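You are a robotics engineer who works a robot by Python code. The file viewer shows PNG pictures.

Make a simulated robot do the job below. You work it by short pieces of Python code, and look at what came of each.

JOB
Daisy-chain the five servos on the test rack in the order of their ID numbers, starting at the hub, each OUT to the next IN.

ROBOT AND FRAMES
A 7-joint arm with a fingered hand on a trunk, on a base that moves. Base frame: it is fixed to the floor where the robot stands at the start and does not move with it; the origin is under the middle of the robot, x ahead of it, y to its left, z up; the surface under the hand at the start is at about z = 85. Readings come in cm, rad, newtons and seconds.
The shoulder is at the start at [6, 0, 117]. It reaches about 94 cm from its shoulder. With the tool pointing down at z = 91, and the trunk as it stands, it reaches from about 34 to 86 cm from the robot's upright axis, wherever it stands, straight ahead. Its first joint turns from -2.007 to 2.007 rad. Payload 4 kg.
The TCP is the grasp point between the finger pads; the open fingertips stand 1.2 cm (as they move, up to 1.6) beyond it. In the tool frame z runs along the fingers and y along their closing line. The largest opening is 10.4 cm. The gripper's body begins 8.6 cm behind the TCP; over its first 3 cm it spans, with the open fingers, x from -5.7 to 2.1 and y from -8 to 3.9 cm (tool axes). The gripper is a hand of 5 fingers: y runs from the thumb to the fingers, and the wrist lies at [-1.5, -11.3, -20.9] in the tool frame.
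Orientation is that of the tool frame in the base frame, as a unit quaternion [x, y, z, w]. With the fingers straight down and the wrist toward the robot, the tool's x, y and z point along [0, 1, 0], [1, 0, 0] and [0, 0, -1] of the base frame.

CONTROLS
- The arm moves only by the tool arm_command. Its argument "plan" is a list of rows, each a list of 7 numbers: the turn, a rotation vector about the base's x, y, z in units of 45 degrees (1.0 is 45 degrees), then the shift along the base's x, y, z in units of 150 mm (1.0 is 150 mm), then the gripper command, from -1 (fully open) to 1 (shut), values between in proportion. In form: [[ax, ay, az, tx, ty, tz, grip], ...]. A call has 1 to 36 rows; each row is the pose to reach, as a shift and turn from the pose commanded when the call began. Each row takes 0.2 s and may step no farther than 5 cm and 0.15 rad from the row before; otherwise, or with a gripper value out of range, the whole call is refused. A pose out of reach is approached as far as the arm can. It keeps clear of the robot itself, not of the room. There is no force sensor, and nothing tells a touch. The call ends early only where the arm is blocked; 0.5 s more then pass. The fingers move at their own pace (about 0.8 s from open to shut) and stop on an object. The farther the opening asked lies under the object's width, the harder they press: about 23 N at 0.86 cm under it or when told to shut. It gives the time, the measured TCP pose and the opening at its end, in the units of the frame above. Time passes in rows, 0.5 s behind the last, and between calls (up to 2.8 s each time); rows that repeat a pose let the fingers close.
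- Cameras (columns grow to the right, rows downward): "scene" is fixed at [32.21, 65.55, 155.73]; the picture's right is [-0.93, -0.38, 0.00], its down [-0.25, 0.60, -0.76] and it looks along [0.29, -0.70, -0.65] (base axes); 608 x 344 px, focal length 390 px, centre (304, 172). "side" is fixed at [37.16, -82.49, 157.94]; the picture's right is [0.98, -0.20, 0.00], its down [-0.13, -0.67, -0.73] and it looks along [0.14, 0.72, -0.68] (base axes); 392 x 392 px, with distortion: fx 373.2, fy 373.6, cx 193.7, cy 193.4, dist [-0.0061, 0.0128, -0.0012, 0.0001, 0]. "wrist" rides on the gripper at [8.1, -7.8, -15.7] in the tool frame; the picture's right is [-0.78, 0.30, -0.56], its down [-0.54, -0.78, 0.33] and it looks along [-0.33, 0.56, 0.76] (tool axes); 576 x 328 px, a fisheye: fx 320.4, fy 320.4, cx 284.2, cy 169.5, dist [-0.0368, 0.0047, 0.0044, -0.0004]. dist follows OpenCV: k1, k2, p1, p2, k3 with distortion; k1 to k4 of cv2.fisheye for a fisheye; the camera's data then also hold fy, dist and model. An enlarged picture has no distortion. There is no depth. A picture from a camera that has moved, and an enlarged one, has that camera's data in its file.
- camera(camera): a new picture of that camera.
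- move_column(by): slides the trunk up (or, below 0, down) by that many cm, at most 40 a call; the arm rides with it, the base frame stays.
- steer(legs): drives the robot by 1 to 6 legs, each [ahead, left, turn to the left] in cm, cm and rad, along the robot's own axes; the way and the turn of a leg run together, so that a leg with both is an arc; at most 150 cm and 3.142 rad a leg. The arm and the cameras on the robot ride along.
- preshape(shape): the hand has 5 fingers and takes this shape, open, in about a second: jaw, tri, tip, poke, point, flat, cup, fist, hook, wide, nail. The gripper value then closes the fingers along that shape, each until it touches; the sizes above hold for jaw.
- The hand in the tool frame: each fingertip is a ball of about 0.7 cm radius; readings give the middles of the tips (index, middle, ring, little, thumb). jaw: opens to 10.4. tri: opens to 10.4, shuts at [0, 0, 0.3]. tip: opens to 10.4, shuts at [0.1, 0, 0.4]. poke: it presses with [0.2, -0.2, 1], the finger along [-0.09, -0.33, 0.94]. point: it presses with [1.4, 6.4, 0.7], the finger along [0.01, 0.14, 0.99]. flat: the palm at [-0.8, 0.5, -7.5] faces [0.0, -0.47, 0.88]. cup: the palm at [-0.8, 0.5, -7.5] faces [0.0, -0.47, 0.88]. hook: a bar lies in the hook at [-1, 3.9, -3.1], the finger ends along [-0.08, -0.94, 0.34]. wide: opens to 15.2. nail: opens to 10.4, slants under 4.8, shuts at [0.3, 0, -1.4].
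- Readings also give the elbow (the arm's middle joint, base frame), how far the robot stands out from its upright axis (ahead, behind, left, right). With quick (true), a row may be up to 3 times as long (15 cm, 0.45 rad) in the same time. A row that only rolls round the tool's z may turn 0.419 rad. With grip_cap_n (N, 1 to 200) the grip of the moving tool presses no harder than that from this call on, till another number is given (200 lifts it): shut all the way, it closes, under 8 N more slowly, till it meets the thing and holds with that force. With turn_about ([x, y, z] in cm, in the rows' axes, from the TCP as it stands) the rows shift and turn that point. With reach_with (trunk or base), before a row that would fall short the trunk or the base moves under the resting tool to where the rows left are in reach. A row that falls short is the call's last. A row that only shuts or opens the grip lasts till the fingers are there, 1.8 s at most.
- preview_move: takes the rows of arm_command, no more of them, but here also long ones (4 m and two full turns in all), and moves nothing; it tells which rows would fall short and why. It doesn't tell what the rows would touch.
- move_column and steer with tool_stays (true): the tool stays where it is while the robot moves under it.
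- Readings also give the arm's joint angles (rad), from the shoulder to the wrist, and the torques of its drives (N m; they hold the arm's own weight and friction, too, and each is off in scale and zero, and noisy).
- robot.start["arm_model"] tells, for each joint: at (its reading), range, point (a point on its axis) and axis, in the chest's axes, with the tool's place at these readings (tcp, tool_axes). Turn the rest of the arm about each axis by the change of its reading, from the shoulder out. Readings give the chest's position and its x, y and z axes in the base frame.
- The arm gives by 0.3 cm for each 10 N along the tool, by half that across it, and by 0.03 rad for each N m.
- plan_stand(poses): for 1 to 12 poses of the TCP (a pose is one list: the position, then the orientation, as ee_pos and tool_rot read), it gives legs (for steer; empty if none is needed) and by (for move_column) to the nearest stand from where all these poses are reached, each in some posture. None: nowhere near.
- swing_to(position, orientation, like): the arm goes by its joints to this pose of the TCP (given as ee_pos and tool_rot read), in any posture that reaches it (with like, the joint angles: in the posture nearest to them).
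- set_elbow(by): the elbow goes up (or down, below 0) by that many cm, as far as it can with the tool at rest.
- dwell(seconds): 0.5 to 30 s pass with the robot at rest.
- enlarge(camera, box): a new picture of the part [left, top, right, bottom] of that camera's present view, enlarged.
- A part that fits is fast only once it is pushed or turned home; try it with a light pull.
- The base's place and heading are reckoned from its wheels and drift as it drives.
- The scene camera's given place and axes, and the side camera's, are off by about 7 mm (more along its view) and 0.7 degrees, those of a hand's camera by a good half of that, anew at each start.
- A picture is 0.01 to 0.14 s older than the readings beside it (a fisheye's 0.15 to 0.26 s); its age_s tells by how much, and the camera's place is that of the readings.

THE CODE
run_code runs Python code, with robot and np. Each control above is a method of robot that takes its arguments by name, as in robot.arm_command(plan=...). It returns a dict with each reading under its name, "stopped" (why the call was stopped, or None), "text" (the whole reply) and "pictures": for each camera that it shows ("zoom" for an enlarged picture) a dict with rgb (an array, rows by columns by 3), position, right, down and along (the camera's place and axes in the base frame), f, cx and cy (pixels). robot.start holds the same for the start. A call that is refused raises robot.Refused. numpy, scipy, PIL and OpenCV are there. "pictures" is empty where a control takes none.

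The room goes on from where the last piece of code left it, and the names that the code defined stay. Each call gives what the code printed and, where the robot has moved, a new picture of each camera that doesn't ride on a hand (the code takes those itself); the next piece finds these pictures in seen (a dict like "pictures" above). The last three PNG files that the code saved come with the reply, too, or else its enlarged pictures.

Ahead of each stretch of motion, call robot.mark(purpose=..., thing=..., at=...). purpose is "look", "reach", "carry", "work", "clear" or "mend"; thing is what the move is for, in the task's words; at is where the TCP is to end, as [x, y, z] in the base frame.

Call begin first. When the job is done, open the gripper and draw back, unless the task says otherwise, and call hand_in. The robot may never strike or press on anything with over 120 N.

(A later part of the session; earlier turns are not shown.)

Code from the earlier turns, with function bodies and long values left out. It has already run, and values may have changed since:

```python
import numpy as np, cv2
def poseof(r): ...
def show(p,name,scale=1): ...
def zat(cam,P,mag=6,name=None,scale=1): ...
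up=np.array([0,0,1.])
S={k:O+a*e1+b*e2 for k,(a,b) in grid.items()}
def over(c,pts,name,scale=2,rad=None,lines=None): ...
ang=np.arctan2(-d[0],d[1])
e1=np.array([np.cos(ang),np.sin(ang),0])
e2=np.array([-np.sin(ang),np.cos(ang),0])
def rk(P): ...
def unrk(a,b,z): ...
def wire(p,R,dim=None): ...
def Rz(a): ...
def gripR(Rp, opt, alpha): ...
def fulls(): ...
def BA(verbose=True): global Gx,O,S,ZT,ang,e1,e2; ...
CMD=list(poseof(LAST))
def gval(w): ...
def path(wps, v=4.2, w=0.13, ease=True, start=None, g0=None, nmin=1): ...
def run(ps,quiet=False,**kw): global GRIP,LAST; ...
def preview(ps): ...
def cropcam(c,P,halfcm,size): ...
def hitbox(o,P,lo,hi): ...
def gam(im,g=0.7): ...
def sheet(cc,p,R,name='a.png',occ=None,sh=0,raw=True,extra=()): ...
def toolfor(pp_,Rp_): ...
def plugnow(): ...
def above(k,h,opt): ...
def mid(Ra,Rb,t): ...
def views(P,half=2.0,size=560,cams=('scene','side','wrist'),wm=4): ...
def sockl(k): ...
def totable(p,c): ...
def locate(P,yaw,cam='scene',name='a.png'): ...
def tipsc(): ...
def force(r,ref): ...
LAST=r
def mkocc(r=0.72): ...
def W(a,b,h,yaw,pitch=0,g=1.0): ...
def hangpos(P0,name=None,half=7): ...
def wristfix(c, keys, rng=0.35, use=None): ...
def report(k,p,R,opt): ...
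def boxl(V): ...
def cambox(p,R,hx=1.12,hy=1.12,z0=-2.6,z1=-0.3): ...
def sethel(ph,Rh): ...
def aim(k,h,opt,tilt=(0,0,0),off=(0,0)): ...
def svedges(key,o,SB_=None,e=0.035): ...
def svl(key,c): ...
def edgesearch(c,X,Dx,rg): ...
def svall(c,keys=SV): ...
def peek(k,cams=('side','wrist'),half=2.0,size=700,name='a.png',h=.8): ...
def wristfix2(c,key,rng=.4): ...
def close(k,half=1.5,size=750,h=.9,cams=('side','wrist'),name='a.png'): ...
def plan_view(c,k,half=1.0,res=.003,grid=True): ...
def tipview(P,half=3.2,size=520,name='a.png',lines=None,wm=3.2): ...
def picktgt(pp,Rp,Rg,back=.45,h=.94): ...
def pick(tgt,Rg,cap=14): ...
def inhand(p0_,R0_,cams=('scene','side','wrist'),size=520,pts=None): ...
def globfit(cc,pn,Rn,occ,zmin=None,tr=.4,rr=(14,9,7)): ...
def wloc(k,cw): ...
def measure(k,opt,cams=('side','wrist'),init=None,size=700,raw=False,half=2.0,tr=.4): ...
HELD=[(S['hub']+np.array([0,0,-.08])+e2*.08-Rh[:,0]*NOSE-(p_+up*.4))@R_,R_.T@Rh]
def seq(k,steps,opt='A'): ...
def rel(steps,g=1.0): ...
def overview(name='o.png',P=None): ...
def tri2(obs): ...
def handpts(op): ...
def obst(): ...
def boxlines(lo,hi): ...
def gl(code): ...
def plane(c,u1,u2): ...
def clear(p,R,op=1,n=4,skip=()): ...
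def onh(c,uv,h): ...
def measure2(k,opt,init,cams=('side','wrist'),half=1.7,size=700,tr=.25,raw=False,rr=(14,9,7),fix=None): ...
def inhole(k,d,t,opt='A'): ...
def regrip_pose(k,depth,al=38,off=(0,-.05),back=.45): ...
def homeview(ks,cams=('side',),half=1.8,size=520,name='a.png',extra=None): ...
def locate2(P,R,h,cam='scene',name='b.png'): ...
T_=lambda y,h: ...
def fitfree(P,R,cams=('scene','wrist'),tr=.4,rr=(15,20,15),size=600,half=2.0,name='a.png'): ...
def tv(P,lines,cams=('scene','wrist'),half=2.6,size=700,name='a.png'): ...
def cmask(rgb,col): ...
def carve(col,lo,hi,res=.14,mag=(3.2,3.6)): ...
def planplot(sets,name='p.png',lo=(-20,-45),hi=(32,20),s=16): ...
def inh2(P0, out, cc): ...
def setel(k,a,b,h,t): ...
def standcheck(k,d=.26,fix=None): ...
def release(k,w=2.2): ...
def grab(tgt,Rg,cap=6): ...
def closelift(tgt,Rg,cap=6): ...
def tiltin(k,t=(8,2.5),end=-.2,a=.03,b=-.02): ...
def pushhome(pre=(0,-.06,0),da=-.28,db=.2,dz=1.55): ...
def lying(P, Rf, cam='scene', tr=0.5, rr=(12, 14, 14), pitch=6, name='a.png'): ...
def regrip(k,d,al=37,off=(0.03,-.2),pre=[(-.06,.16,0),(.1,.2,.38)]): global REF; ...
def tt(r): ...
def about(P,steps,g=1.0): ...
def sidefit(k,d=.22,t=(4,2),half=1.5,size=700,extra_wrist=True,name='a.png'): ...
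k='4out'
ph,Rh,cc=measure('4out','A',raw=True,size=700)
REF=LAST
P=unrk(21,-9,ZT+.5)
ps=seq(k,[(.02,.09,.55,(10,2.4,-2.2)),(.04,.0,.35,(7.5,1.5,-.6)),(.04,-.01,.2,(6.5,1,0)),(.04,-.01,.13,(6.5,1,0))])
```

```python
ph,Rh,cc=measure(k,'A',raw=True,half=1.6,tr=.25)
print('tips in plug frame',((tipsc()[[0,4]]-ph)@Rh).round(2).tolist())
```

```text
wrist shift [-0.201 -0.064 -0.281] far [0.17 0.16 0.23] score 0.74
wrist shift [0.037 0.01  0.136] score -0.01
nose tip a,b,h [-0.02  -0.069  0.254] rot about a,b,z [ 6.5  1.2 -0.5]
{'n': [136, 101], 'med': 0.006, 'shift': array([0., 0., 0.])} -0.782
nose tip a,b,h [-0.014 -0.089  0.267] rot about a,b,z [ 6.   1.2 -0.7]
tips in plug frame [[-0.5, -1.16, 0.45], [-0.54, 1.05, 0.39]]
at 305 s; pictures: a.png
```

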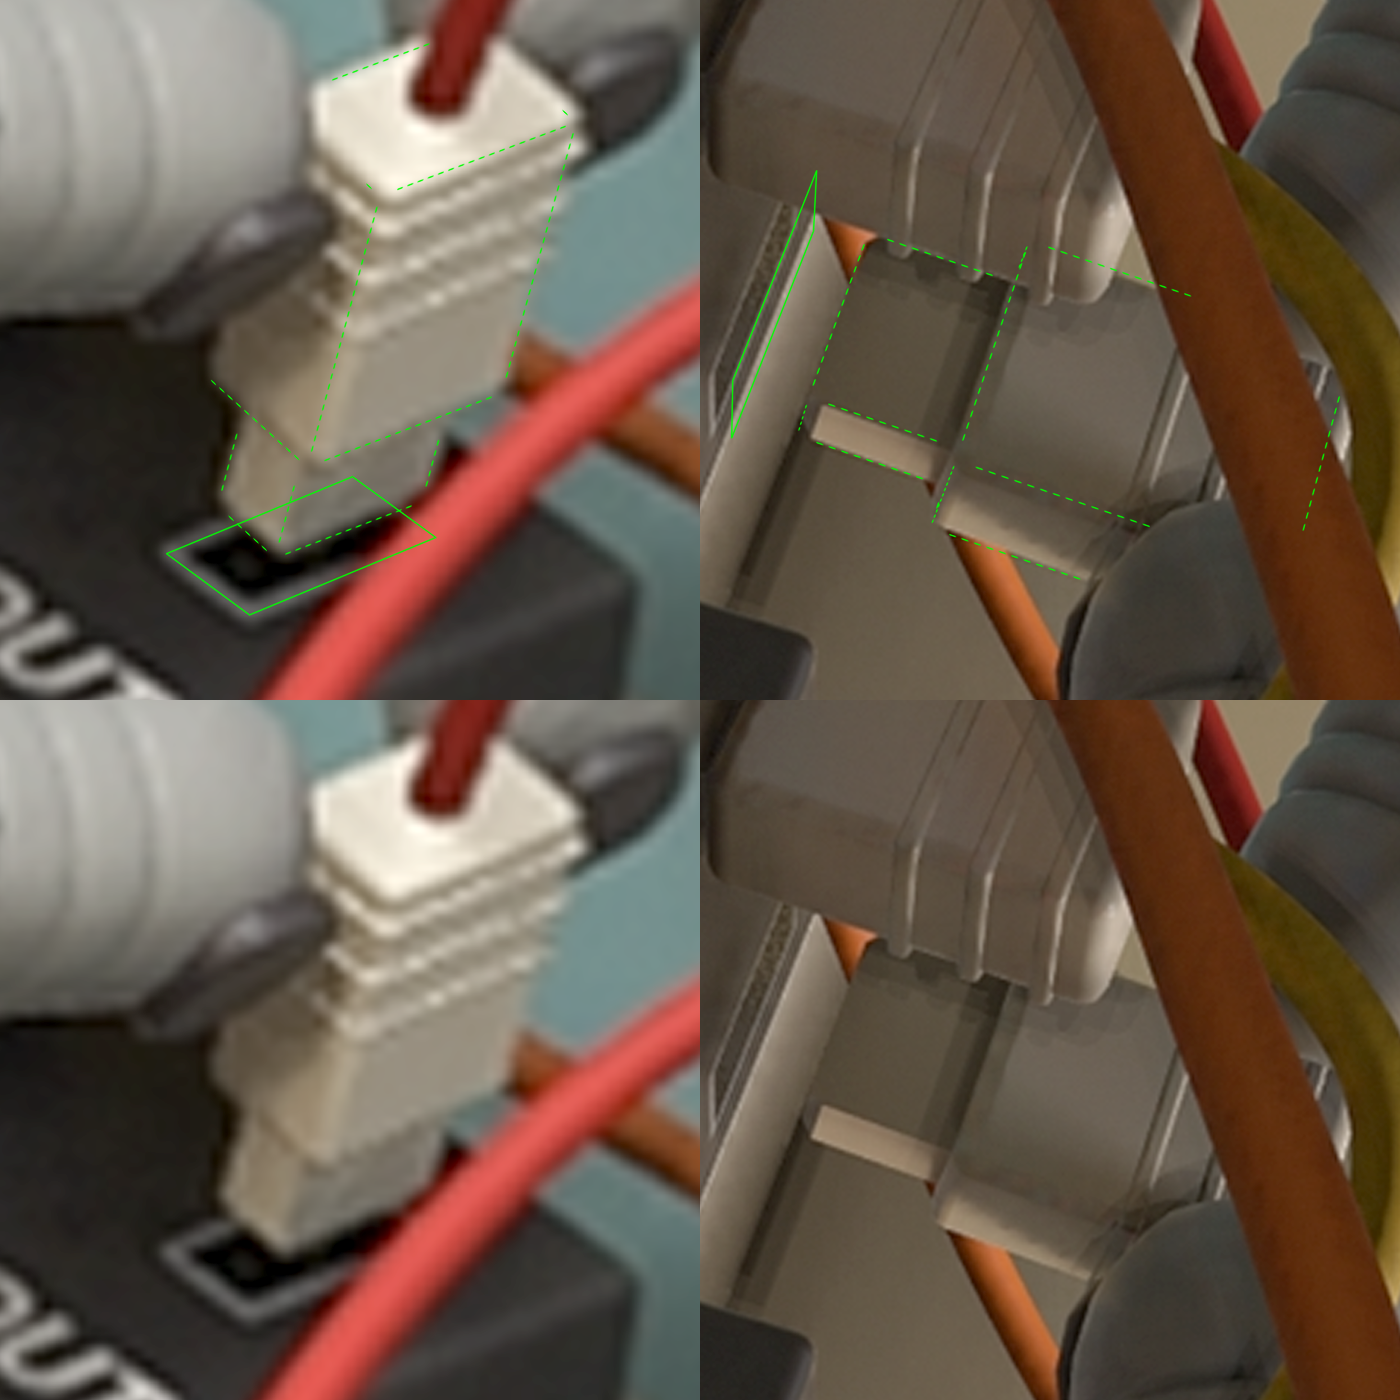

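```python
ph,Rh,cc=measure2(k,'A',(ph+up*.1,Rh),raw=True,half=1.6,tr=.25)
print('tips in plug frame',((tipsc()[[0,4]]-ph)@Rh).round(2).tolist())
```

```text
wrist shift [-0.191 -0.059 -0.278] far [0.13 0.1  0.25] score 0.73
nose tip a,b,h [ 0.022 -0.09   0.372] rot about a,b,z [ 8.2 -1.6 -1.2]
nose tip a,b,h [ 0.017 -0.1    0.359] rot about a,b,z [ 7.8 -1.  -1.4]
tips in plug frame [[-0.35, -1.2, 0.52], [-0.47, 1.01, 0.44]]
at 305 s; pictures: a.png
```

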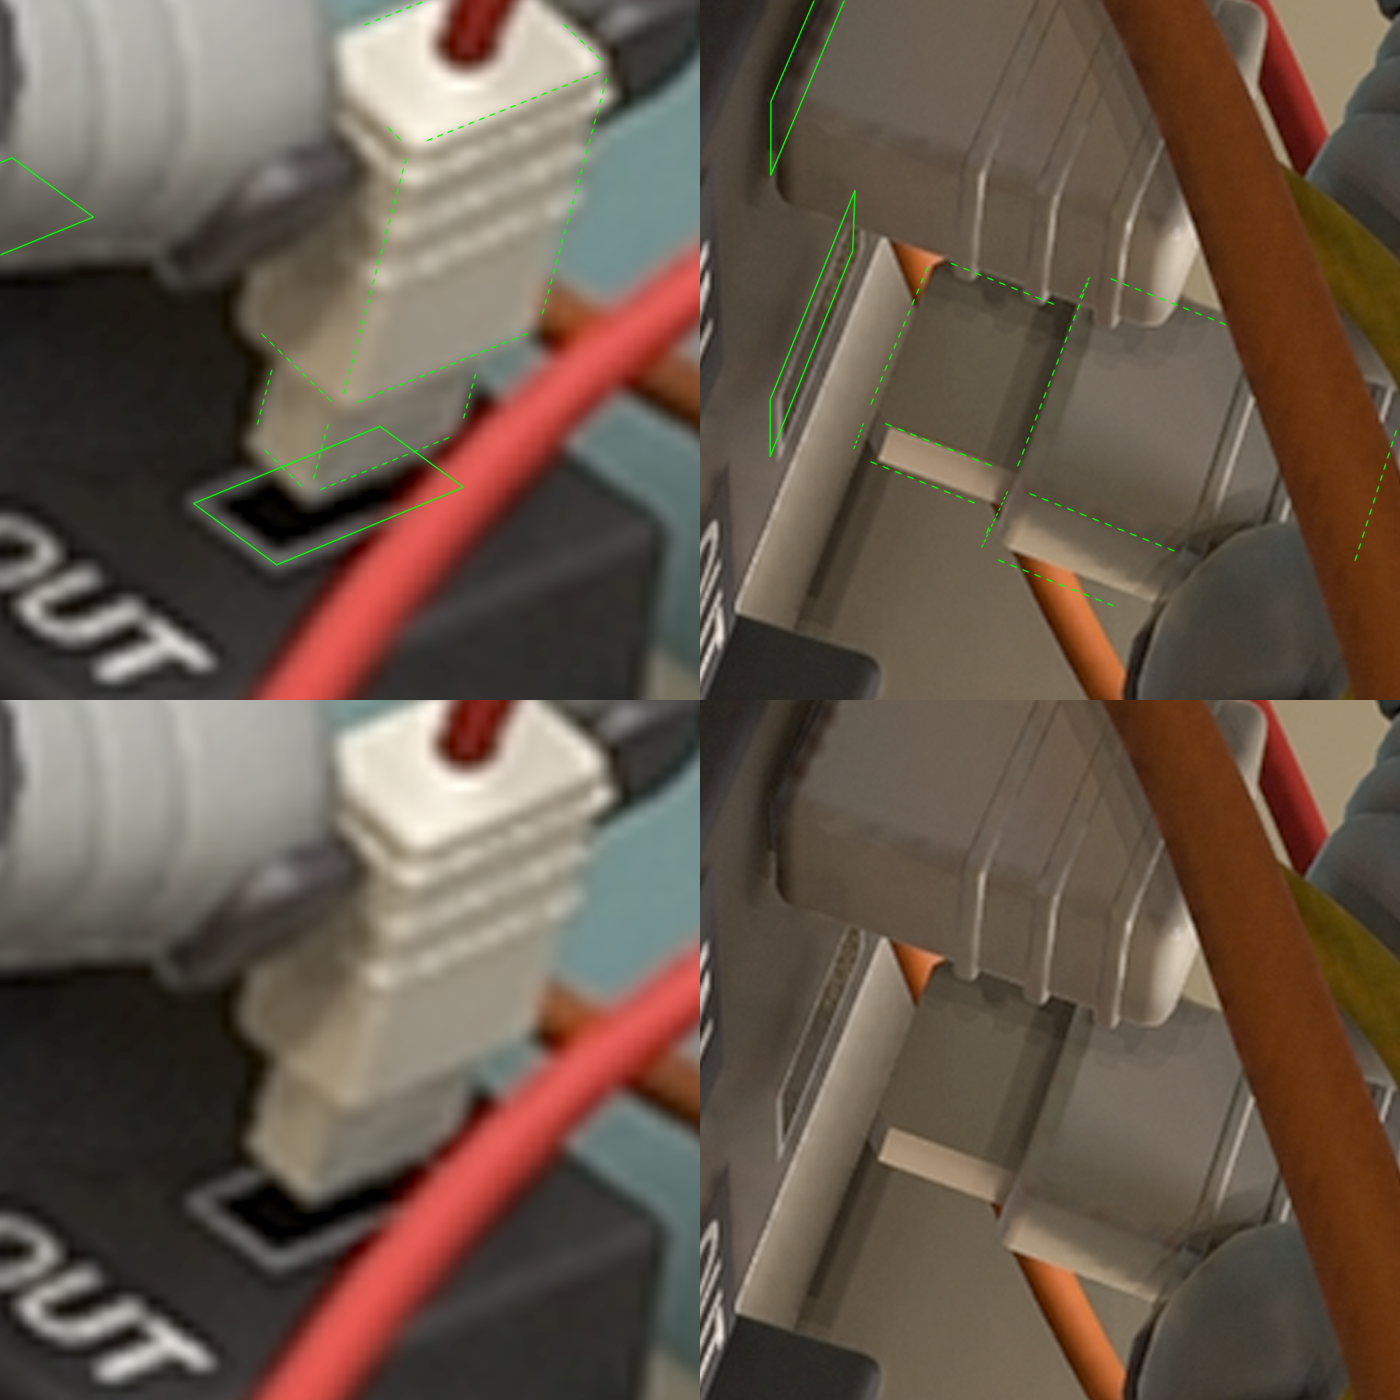

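```python
REF=LAST
run(rel([(.02,.08,-.1),(.03,.1,-.22),(.03,.1,-.28)])); print(force(LAST,REF))
```

```text
t 306.0 tcp [  9.253 -14.334  90.44 ] err [-0.084 -0.076  0.191] rot [ 0.03  0.15 -0.26] w 0.84 tips [0.34, 0.93, -1.38] [0.23, -1.28, -1.46] 
 q [-0.08, 1.077, 0.15, 1.644, 1.15, -1.084, -1.7] tau [-0.73, -23.24, 0.74, -2.96, -0.41, -0.53, 0.1] elbow [-17.  -3. 133.]
["joints allow a turn about the tool's z of: [2.269, -0.698]"]
[ 0.  -0.4  1.6]
at 306 s; pictures: scene, side
```

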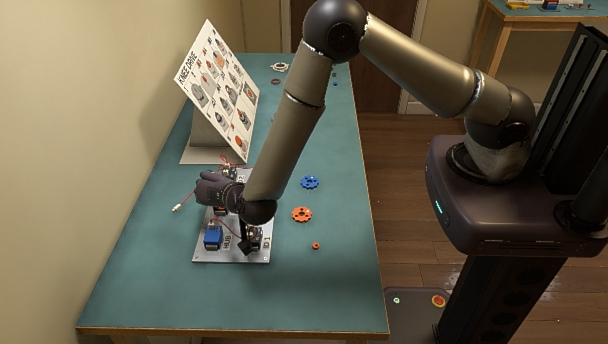

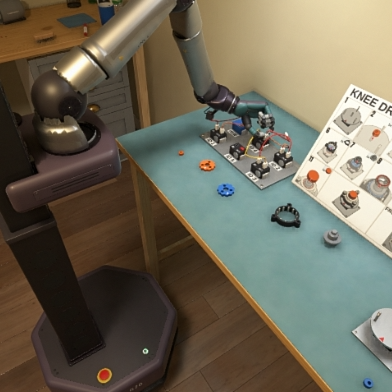

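```python
p_i,R_i=inhole(k,-.08,(6.5,1))
ph,Rh,cc=measure2(k,'A',(p_i,R_i),raw=True,half=1.4,tr=.22)
print('tips in plug frame',((tipsc()[[0,4]]-ph)@Rh).round(2).tolist())
```

```text
wrist shift [-0.061  0.004 -0.268] far [ 0.03  0.07 -0.2 ] score 0.64
nose tip a,b,h [ 0.001 -0.04   0.136] rot about a,b,z [10.  -0.7 -2.6]
nose tip a,b,h [-0.007 -0.05   0.131] rot about a,b,z [ 9.7 -0.2 -3.8]
tips in plug frame [[-0.28, -1.2, 0.68], [-0.39, 1.0, 0.51]]
at 306 s; pictures: a.png
```

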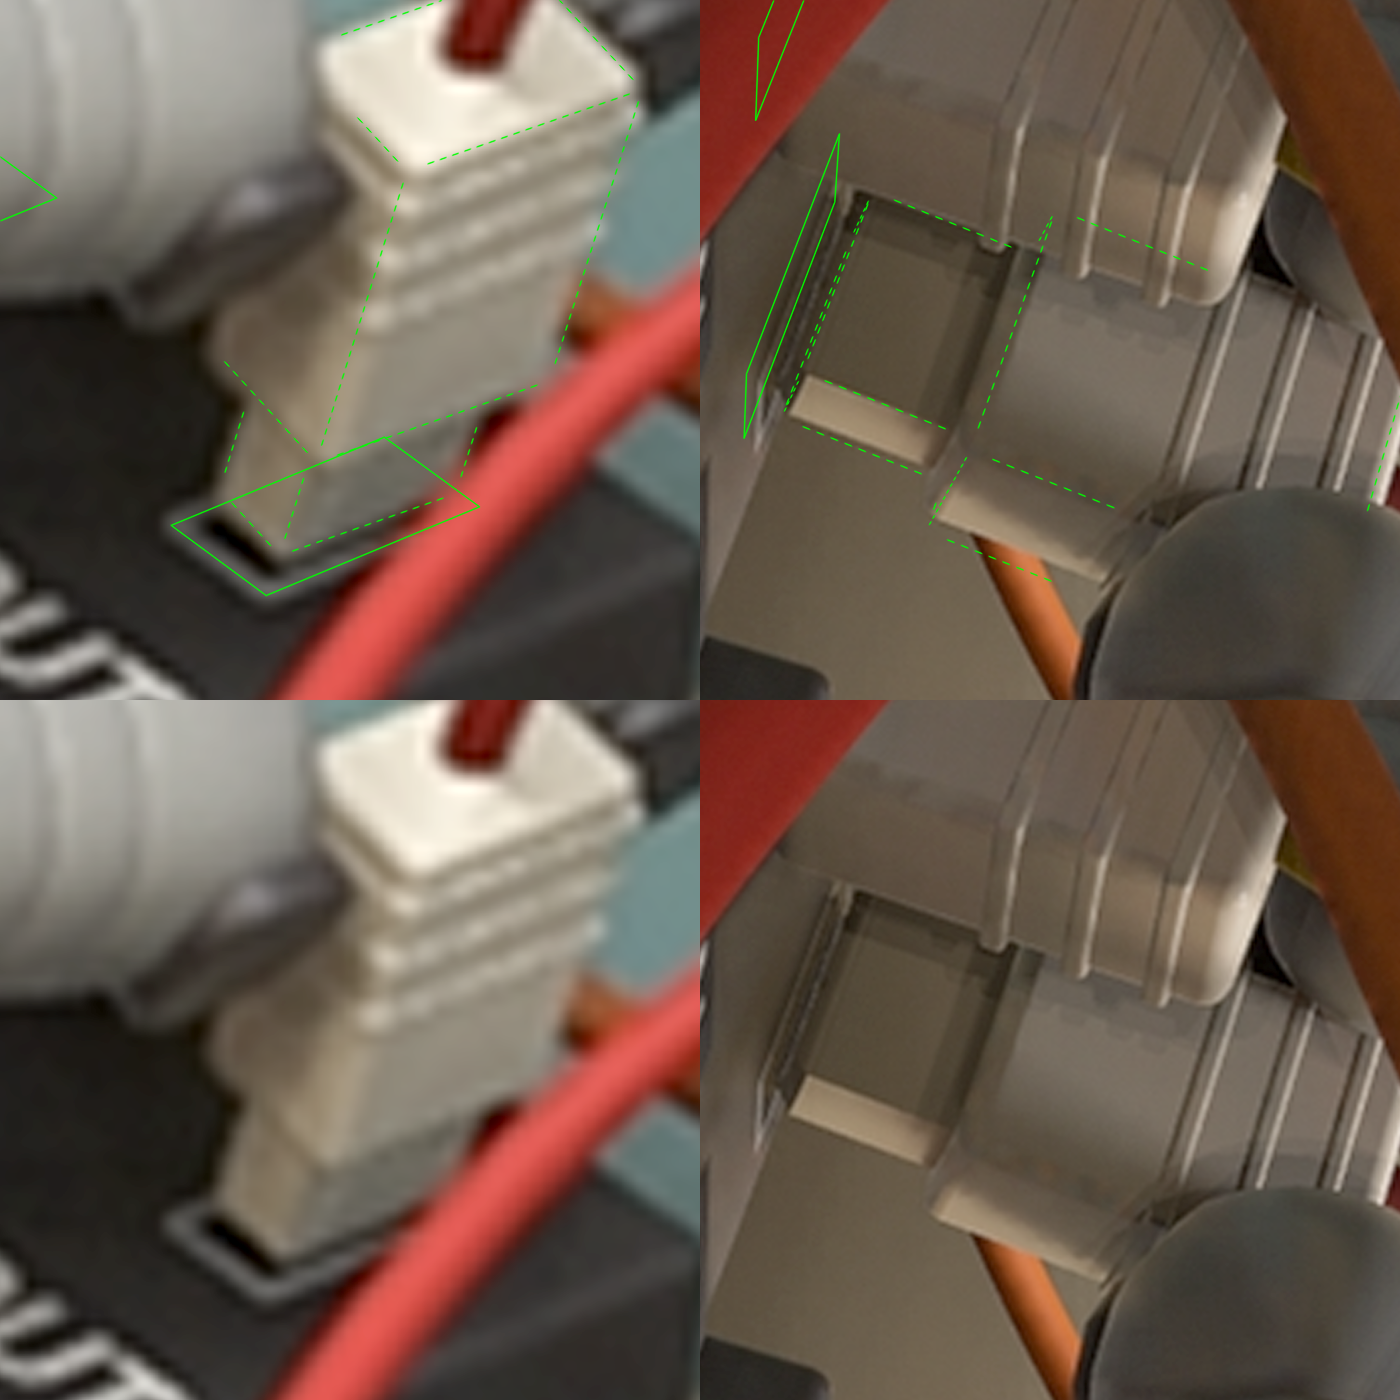

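```python
run(rel([(0,.01,-.12),(0,.02,-.26),(-.02,.06,-.4)]),grip_cap_n=8); print(force(LAST,REF))
```

```text
t 307.2 tcp [  9.193 -14.267  90.08 ] err [-0.124 -0.07   0.231] rot [ 0.03  0.15 -0.26] w 0.59 tips [0.39, 0.94, -1.29] [0.19, -1.32, -1.61] 
 q [-0.084, 1.087, 0.15, 1.637, 1.15, -1.086, -1.695] tau [-0.26, -23.14, 0.78, -2.57, -0.56, -0.41, 0.13] elbow [-17.  -3. 133.]
["joints allow a turn about the tool's z of: [2.269, -0.873]"]
[ 0.5 -0.   1.7]
at 307 s; pictures: scene, side
```

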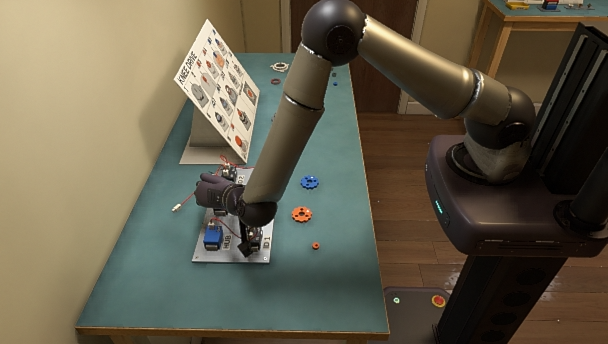

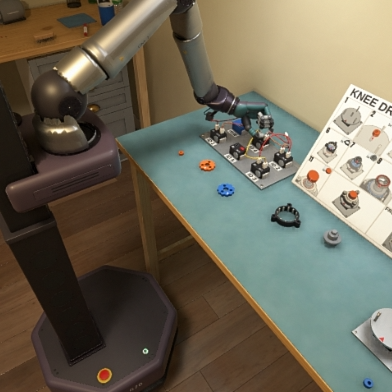

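```python
ph,Rh=sidefit(k,d=.12,t=(7,2),size=620,half=1.45)
```

```text
nose tip a,b,h [ 0.036  0.024 -0.132] rot about a,b,z [16.1  1.   3.2]
nose tip a,b,h [ 0.048  0.018 -0.128] rot about a,b,z [15.5  0.7  2.6]
at 307 s; pictures: a.png
```

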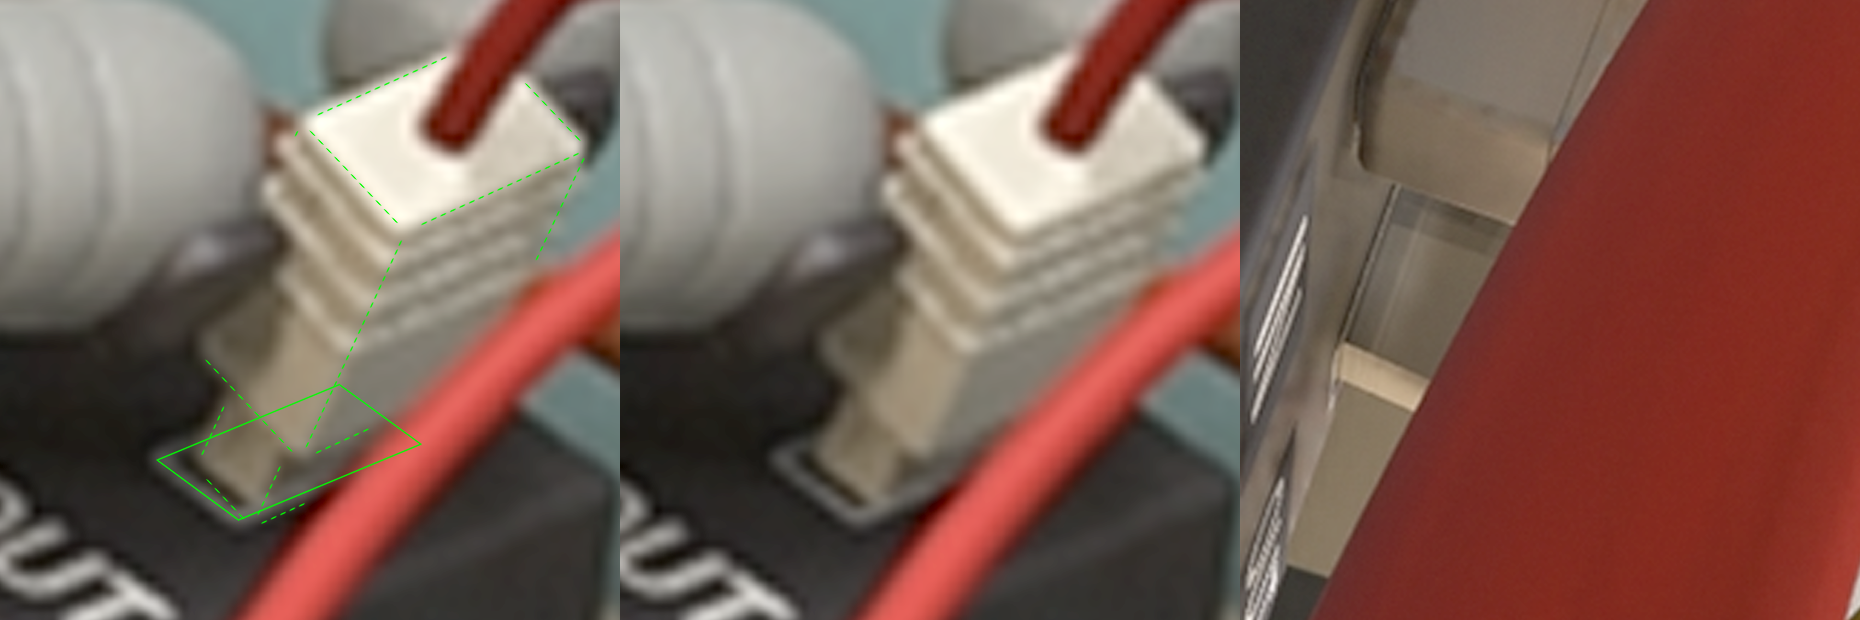

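```python
def tipsm():
    p,R=poseof(LAST); return np.array(LAST['fingertips'])@R.T+p
print('measured tips in plug frame',((tipsm()[[0,4]]-ph)@Rh).round(2).tolist(),'rel socket',[(np.array([(x-S[k])@e1,(x-S[k])@e2,(x-S[k])[2]]).round(2)).tolist() for x in tipsm()[[0,4]]])
fulls(); P=ph+up*.3
c1=cropcam(zat('side',P,6),P,2.2,800); c2=cropcam(zat('wrist',P,3.5),P,2.6,800)
show(np.hstack([over(dict(c,rgb=gam(c['rgb'])),tipsm()[[0,4]],None,1,.72,None) for c in (c1,c2)]),'a.png')
```

```text
measured tips in plug frame [[-0.28, -1.05, 0.6], [-0.48, 1.22, 0.9]] rel socket [[1.1, 0.16, 1.76], [-1.17, 0.3, 2.04]]
at 307 s; pictures: a.png
```

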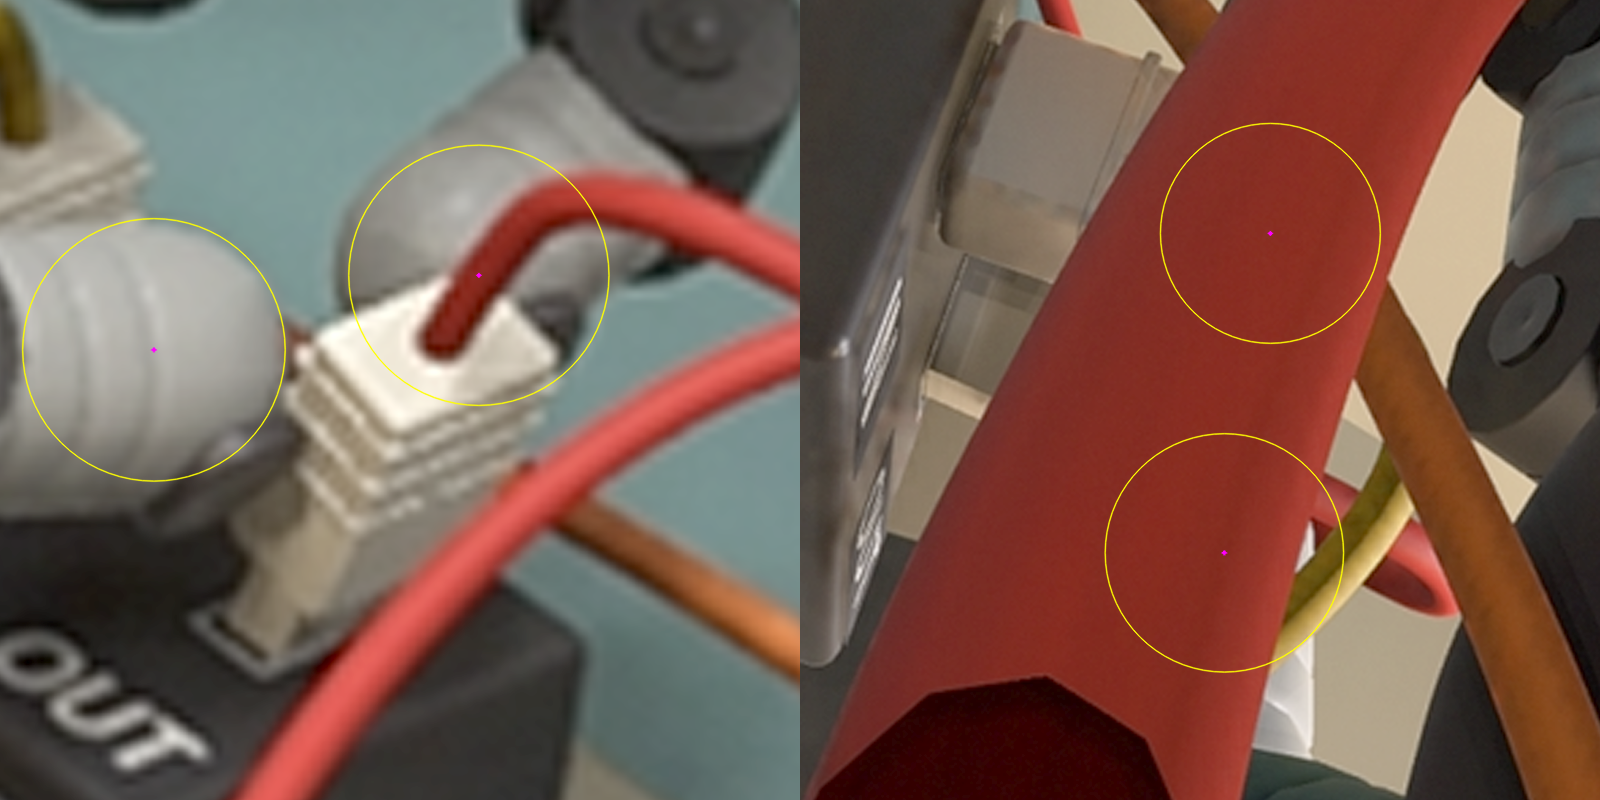

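```python
run(rel([(0,.12,.02),(0,.27,.04),(0,.38,.04),(0,.4,.03)])); print(force(LAST,REF))
```

```text
t 308.3 tcp [  9.36 -13.87  90.02] err [ 0.042 -0.073  0.141] rot [ 0.03  0.15 -0.26] w 0.6 tips [0.38, 0.84, -1.33] [0.28, -1.24, -1.52] 
 q [-0.089, 1.089, 0.154, 1.635, 1.155, -1.089, -1.698] tau [-0.43, -23.46, 0.57, -2.75, -0.56, -0.51, 0.11] elbow [-16.  -3. 133.]
["joints allow a turn about the tool's z of: [2.269, -0.873]"]
[ 0.5 -0.1  1.1]
at 308 s; pictures: scene, side
```

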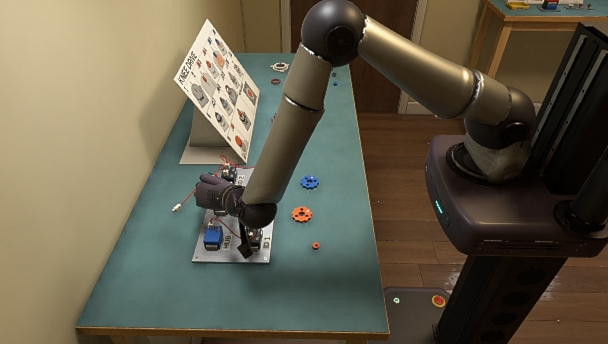

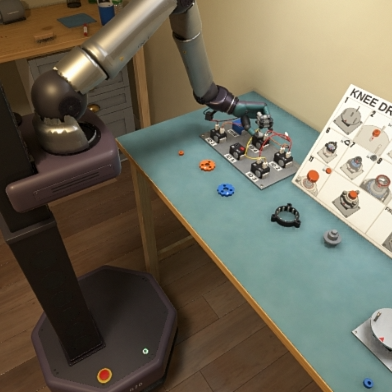

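```python
ph,Rh=sidefit(k,d=.12,t=(6,1),size=620,half=1.6)
print('measured tips in plug frame',((tipsm()[[0,4]]-ph)@Rh).round(2).tolist(),'rel socket',[(np.array([(x-S[k])@e1,(x-S[k])@e2,(x-S[k])[2]]).round(2)).tolist() for x in tipsm()[[0,4]]])
```

```text
nose tip a,b,h [ 0.038 -0.001 -0.069] rot about a,b,z [8.5 0.4 3.4]
nose tip a,b,h [ 0.027  0.002 -0.076] rot about a,b,z [8.  0.8 2.2]
measured tips in plug frame [[-0.21, -1.14, 0.79], [-0.29, 0.94, 0.96]] rel socket [[1.16, 0.59, 1.73], [-0.92, 0.66, 1.86]]
at 308 s; pictures: a.png
```

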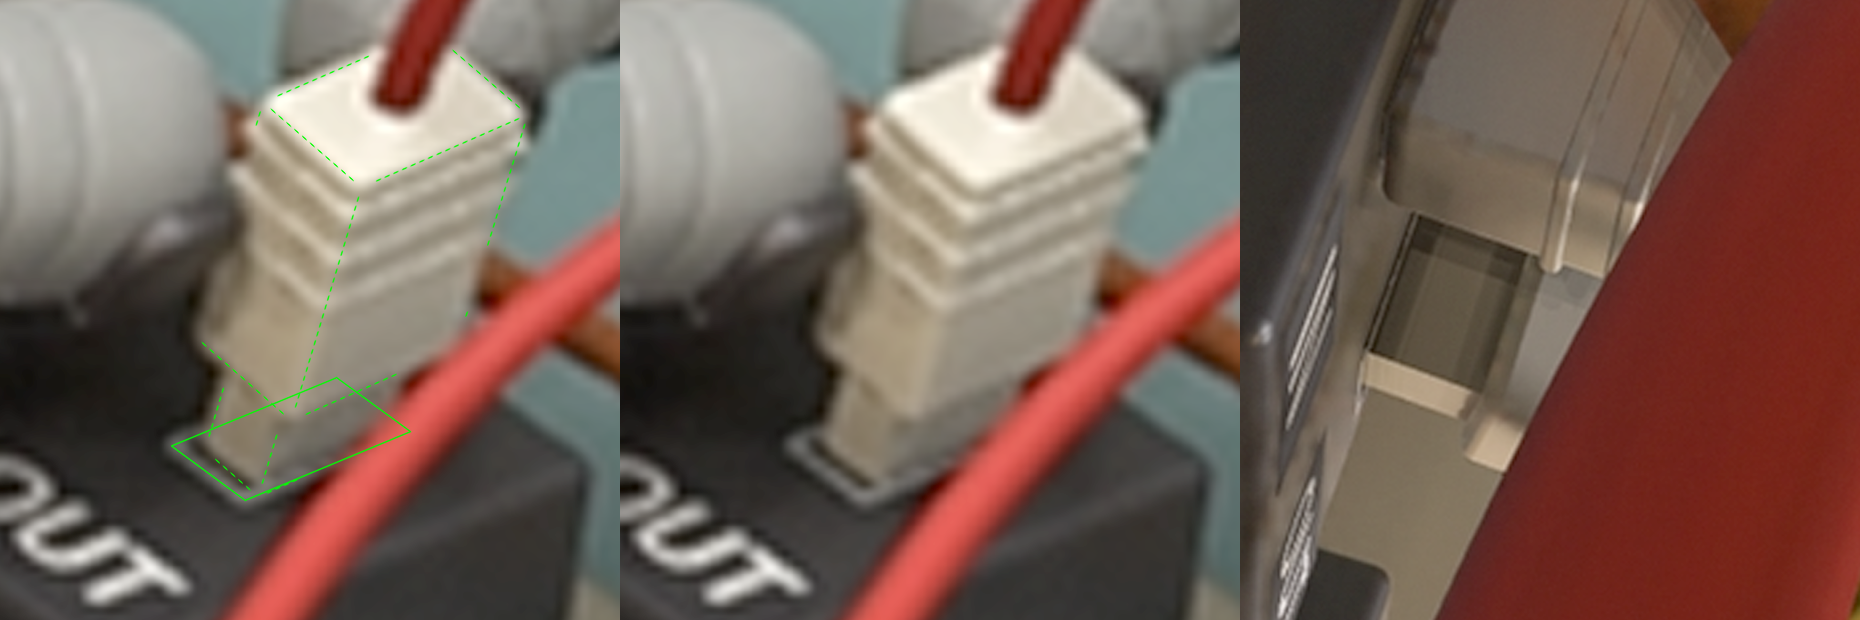

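```python
sethel(ph,Rh)
p0_,R0_=CMD[0].copy(),CMD[1].copy()
wps=[(p0_+up*.9+.15*e1,R0_,1.0),W(11.8,-13,8.2,90,79),W(15.6,-9,9.5,92,55),W(18.2,-1.5,6,95,16),W(18.5,1.8,1.8,96,1),W(18.5,2,.55,96,-1)]
ps=path(wps,v=2.6,w=.1); print(len(ps)); preview(ps)
for i,(p,R,g_) in enumerate(ps):
    pl=p+R@HELD[0]; print(i,(rk(pl)-[0,0,ZT]).round(1),clear(p,R,0,3))
Gr=carve('red',(8,-24,0),(26,-6,9)); planplot([Gr],lo=(-8,-30),hi=(28,6),s=22)
```

```text
18
every row is in reach
fingertips at the last pose, as now bent (base frame): [[82.2, 27.1, 86.5], [82.3, 24.1, 89.9], [82.9, 22.4, 89.9], [83.3, 21.2, 90.0], [80.3, 26.0, 86.6]]
0 [  9.5 -13.3   6.5] [(1.3, 'p4in', 'thumb'), (2.28, 'ID4', 'index'), (2.73, 'ID4h', 'thumb')]
1 [ 11.4 -13.1   8. ] [(2.39, 'p4in', 'thumb'), (3.9, 'ID4', 'thumb'), (4.43, 'ID4h', 'thumb')]
2 [ 12.7 -12.5   8.6] [(2.99, 'p4in', 'thumb'), (4.61, 'ID4', 'thumb'), (5.55, 'ID4h', 'thumb')]
3 [ 13.7 -11.6   9. ] [(3.6, 'p4in', 'thumb'), (5.14, 'ID4', 'thumb'), (6.23, 'ID4f', 'thumb')]
4 [ 14.6 -10.7   9.3] [(4.25, 'p4in', 'thumb'), (5.64, 'ID4', 'thumb'), (6.76, 'ID4f', 'thumb')]
5 [15.3 -9.7  9.5] [(4.91, 'p4in', 'thumb'), (6.11, 'ID4', 'thumb'), (7.08, 'phub', 'thumb')]
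6 [15.7 -8.7  9.5] [(5.51, 'p4in', 'thumb'), (6.54, 'ID4', 'thumb'), (6.77, 'phub', 'thumb')]
7 [16.1 -7.6  9.4] [(6.05, 'p4in', 'thumb'), (6.4, 'phub', 'thumb'), (6.91, 'ID4', 'thumb')]
8 [16.5 -6.6  9.1] [(6.02, 'phub', 'thumb'), (6.54, 'p4in', 'thumb'), (6.83, 'HUB', 'thumb')]
9 [16.9 -5.6  8.7] [(5.65, 'phub', 'thumb'), (6.45, 'HUB', 'thumb'), (7.02, 'p4in', 'thumb')]
10 [17.2 -4.6  8.1] [(5.33, 'phub', 'thumb'), (6.08, 'HUB', 'thumb'), (7.15, 'HUBf', 'thumb')]
11 [17.6 -3.5  7.5] [(5.1, 'phub', 'thumb'), (5.76, 'HUB', 'thumb'), (6.83, 'HUBf', 'thumb')]
12 [17.9 -2.5  6.7] [(5.0, 'phub', 'thumb'), (5.47, 'HUB', 'thumb'), (6.5, 'HUBf', 'thumb')]
13 [18.2 -1.4  5.9] [(5.01, 'phub', 'thumb'), (5.21, 'HUB', 'thumb'), (5.89, 'table', 'nails')]
14 [18.4 -0.1  4.8] [(4.76, 'table', 'nails'), (4.8, 'HUB', 'thumb'), (4.97, 'phub', 'thumb')]
15 [18.5  1.2  3.2] [(3.15, 'table', 'nails'), (4.18, 'plate', 'thumb'), (4.28, 'HUB', 'thumb')]
16 [18.5  1.8  1.6] [(1.62, 'table', 'nails'), (3.1, 'plate', 'thumb'), (3.76, 'HUB', 'thumb')]
17 [18.5  2.   0.5] [(0.53, 'table', 'nails'), (2.55, 'plate', 'thumb'), (3.36, 'HUB', 'thumb')]
at 308 s; pictures: scene, side, p.png
```

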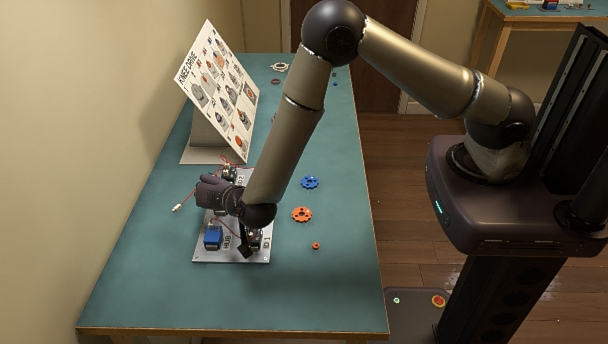

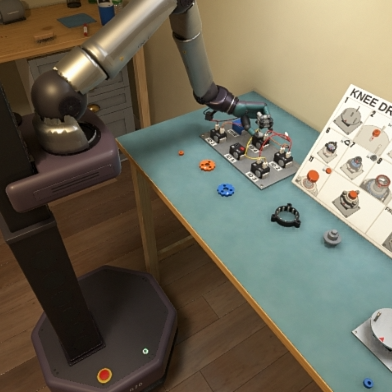

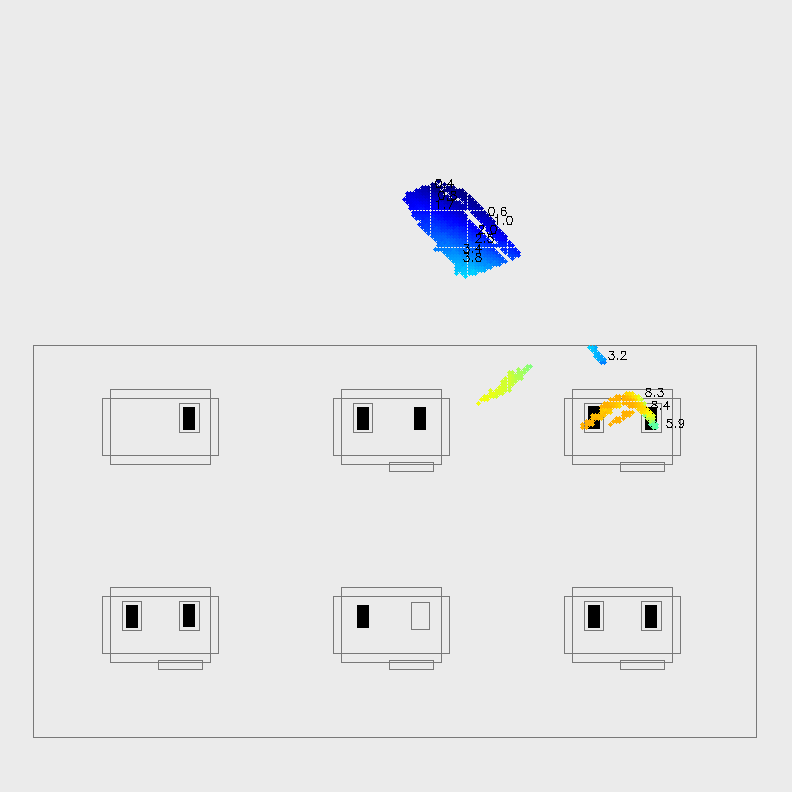

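```python
ps=[(p0_+up*.5,R0_,1.0)]+ps
robot.mark(purpose='mend',thing='red plug that crept out of the pinch: set down for a new grip',at=[float(x) for x in ps[-1][0]])
run(ps,grip_cap_n=6)
```

```text
t 313.5 tcp [18.665  2.052 85.17 ] err [-0.069 -0.099  0.162] rot [ 0.05 -0.11 -0.02] w 0.52 tips [0.36, 0.87, -1.27] [0.18, -1.28, -1.52] 
 q [0.538, 1.426, 0.932, 1.244, 1.965, -0.297, -2.534] tau [-0.84, -26.71, 8.29, -2.23, -0.21, 0.79, 0.03] elbow [-18. -23. 122.]
["joints allow a turn about the tool's z of: [1.92, -0.175]"]
at 314 s; pictures: scene, side
```

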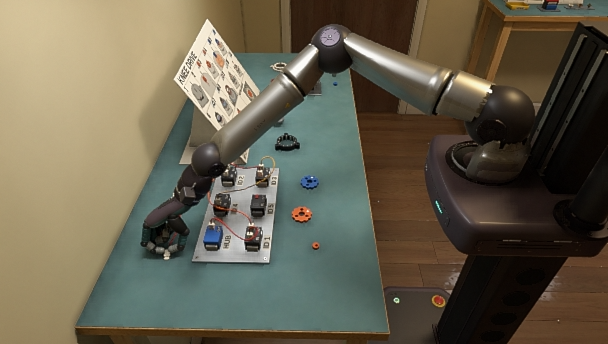

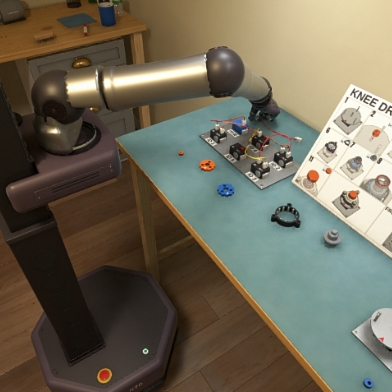

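```python
overview(P=unrk(15,-6,ZT+3))
pn,Rn=plugnow()
cc=tv(pn,wire(pn,Rn),cams=('scene','wrist'),name='a.png')
```

```text
at 314 s; pictures: o.png, a.png
```

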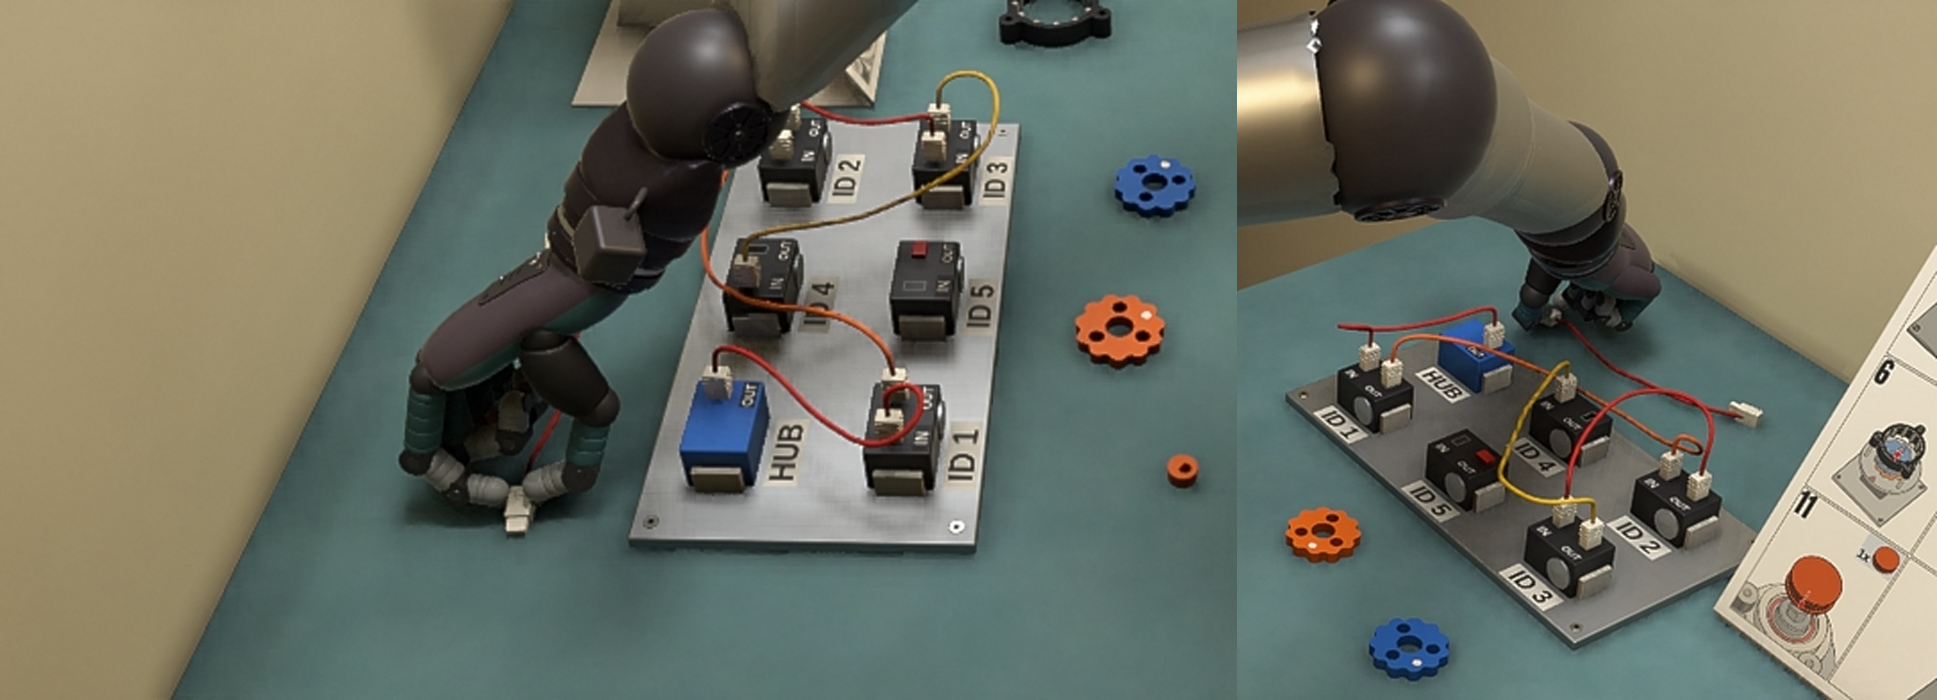

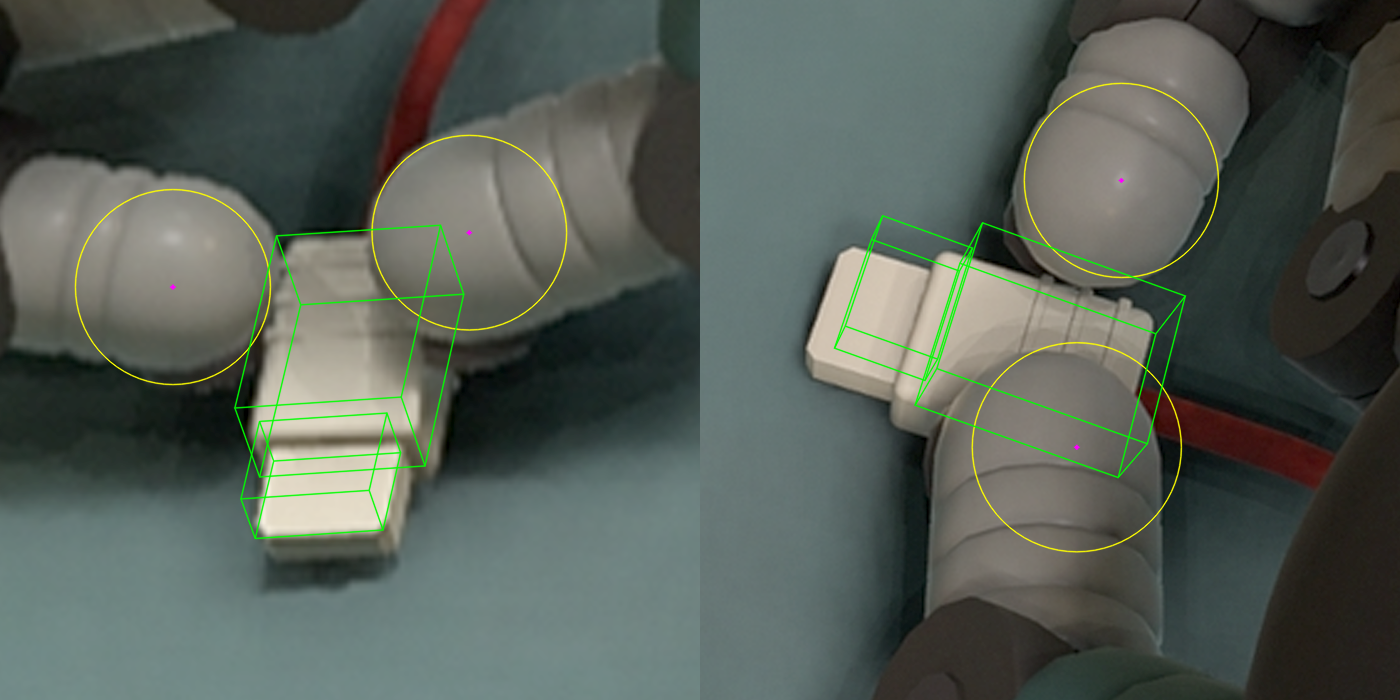

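```python
pp,Rp,Rf=lying(unrk(18.45,2.05,ZT+.42),Rz(ang+np.radians(94)),cam='scene',pitch=0,tr=.3,rr=(8,8,8))
Rg=gripR(Rf,'A',31); g,tgt=picktgt(pp,Rf,Rg,.42,.85); print(rk(tgt),clear(tgt-up*.3,Rg,1,4))
```

```text
plug [18.391  2.077 85.548] yaw 93.9 pitch 13.0 roll -1.2 -0.48
[18.385  2.174 84.481] [(-0.32, 'table', 'nails'), (1.2, 'plate', 'thumb'), (2.27, 'HUB', 'thumb'), (2.92, 'HUBf', 'thumb')]
at 314 s; pictures: a.png
```

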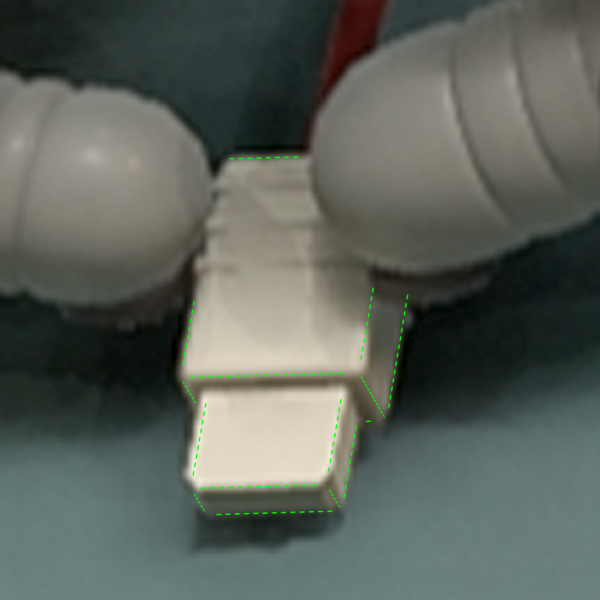

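```python
g2=gval(2.1); p0_,R0_=CMD[0].copy(),CMD[1].copy()
robot.mark(purpose='mend',thing='new grip on the red plug',at=[float(x) for x in tgt])
run([(p0_-up*.25,R0_,1.0),(p0_-up*.25,R0_,g2),((p0_-up*.25+tgt)/2,mid(R0_,Rg,.5),g2),(tgt-up*.02,Rg,g2),(tgt-up*.12,Rg,g2)])
```

```text
t 315.4 tcp [18.423  2.34  84.5  ] err [0.038 0.166 0.139] rot [-0.03  0.18 -0.05] w 2.13 tips [0.29, 1.84, -1.44] [0.26, -1.98, -1.54] 
 q [0.642, 1.576, 1.103, 1.225, 2.026, -0.332, -2.723] tau [-0.3, -25.37, 9.77, -1.28, 0.14, 0.68, -0.02] elbow [-19. -27. 117.]
["joints allow a turn about the tool's z of: [1.92, -0.175]"]
at 315 s; pictures: scene, side
```

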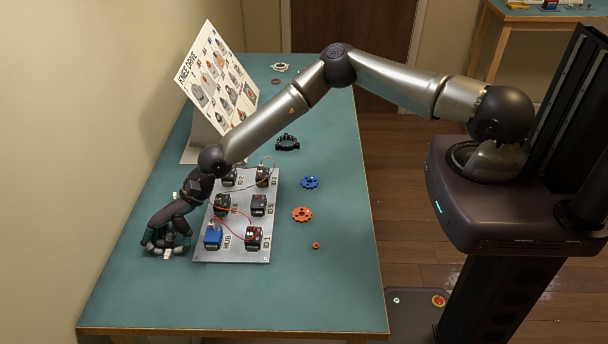

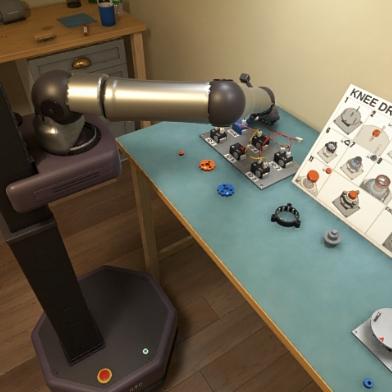

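```python
pp,Rp,Rf=lying(pp,Rf,cam='scene',pitch=2,tr=.4,name='b.png')
cc=tv(pp+up*.2,wire(pp,Rp),cams=('scene','wrist'),name='a.png')
print(((tipsm()[[0,4]]-pp)@Rf).round(2),tipsm()[[0,4]][:,2]-ZT)
```

```text
plug [18.296  2.002 85.594] yaw 83.5 pitch 15.0 roll -1.9 -0.49
[[ 0.2  -1.99  0.28]
 [-0.57  1.75  0.37]] [0.901 0.983]
at 315 s; pictures: b.png, a.png
```

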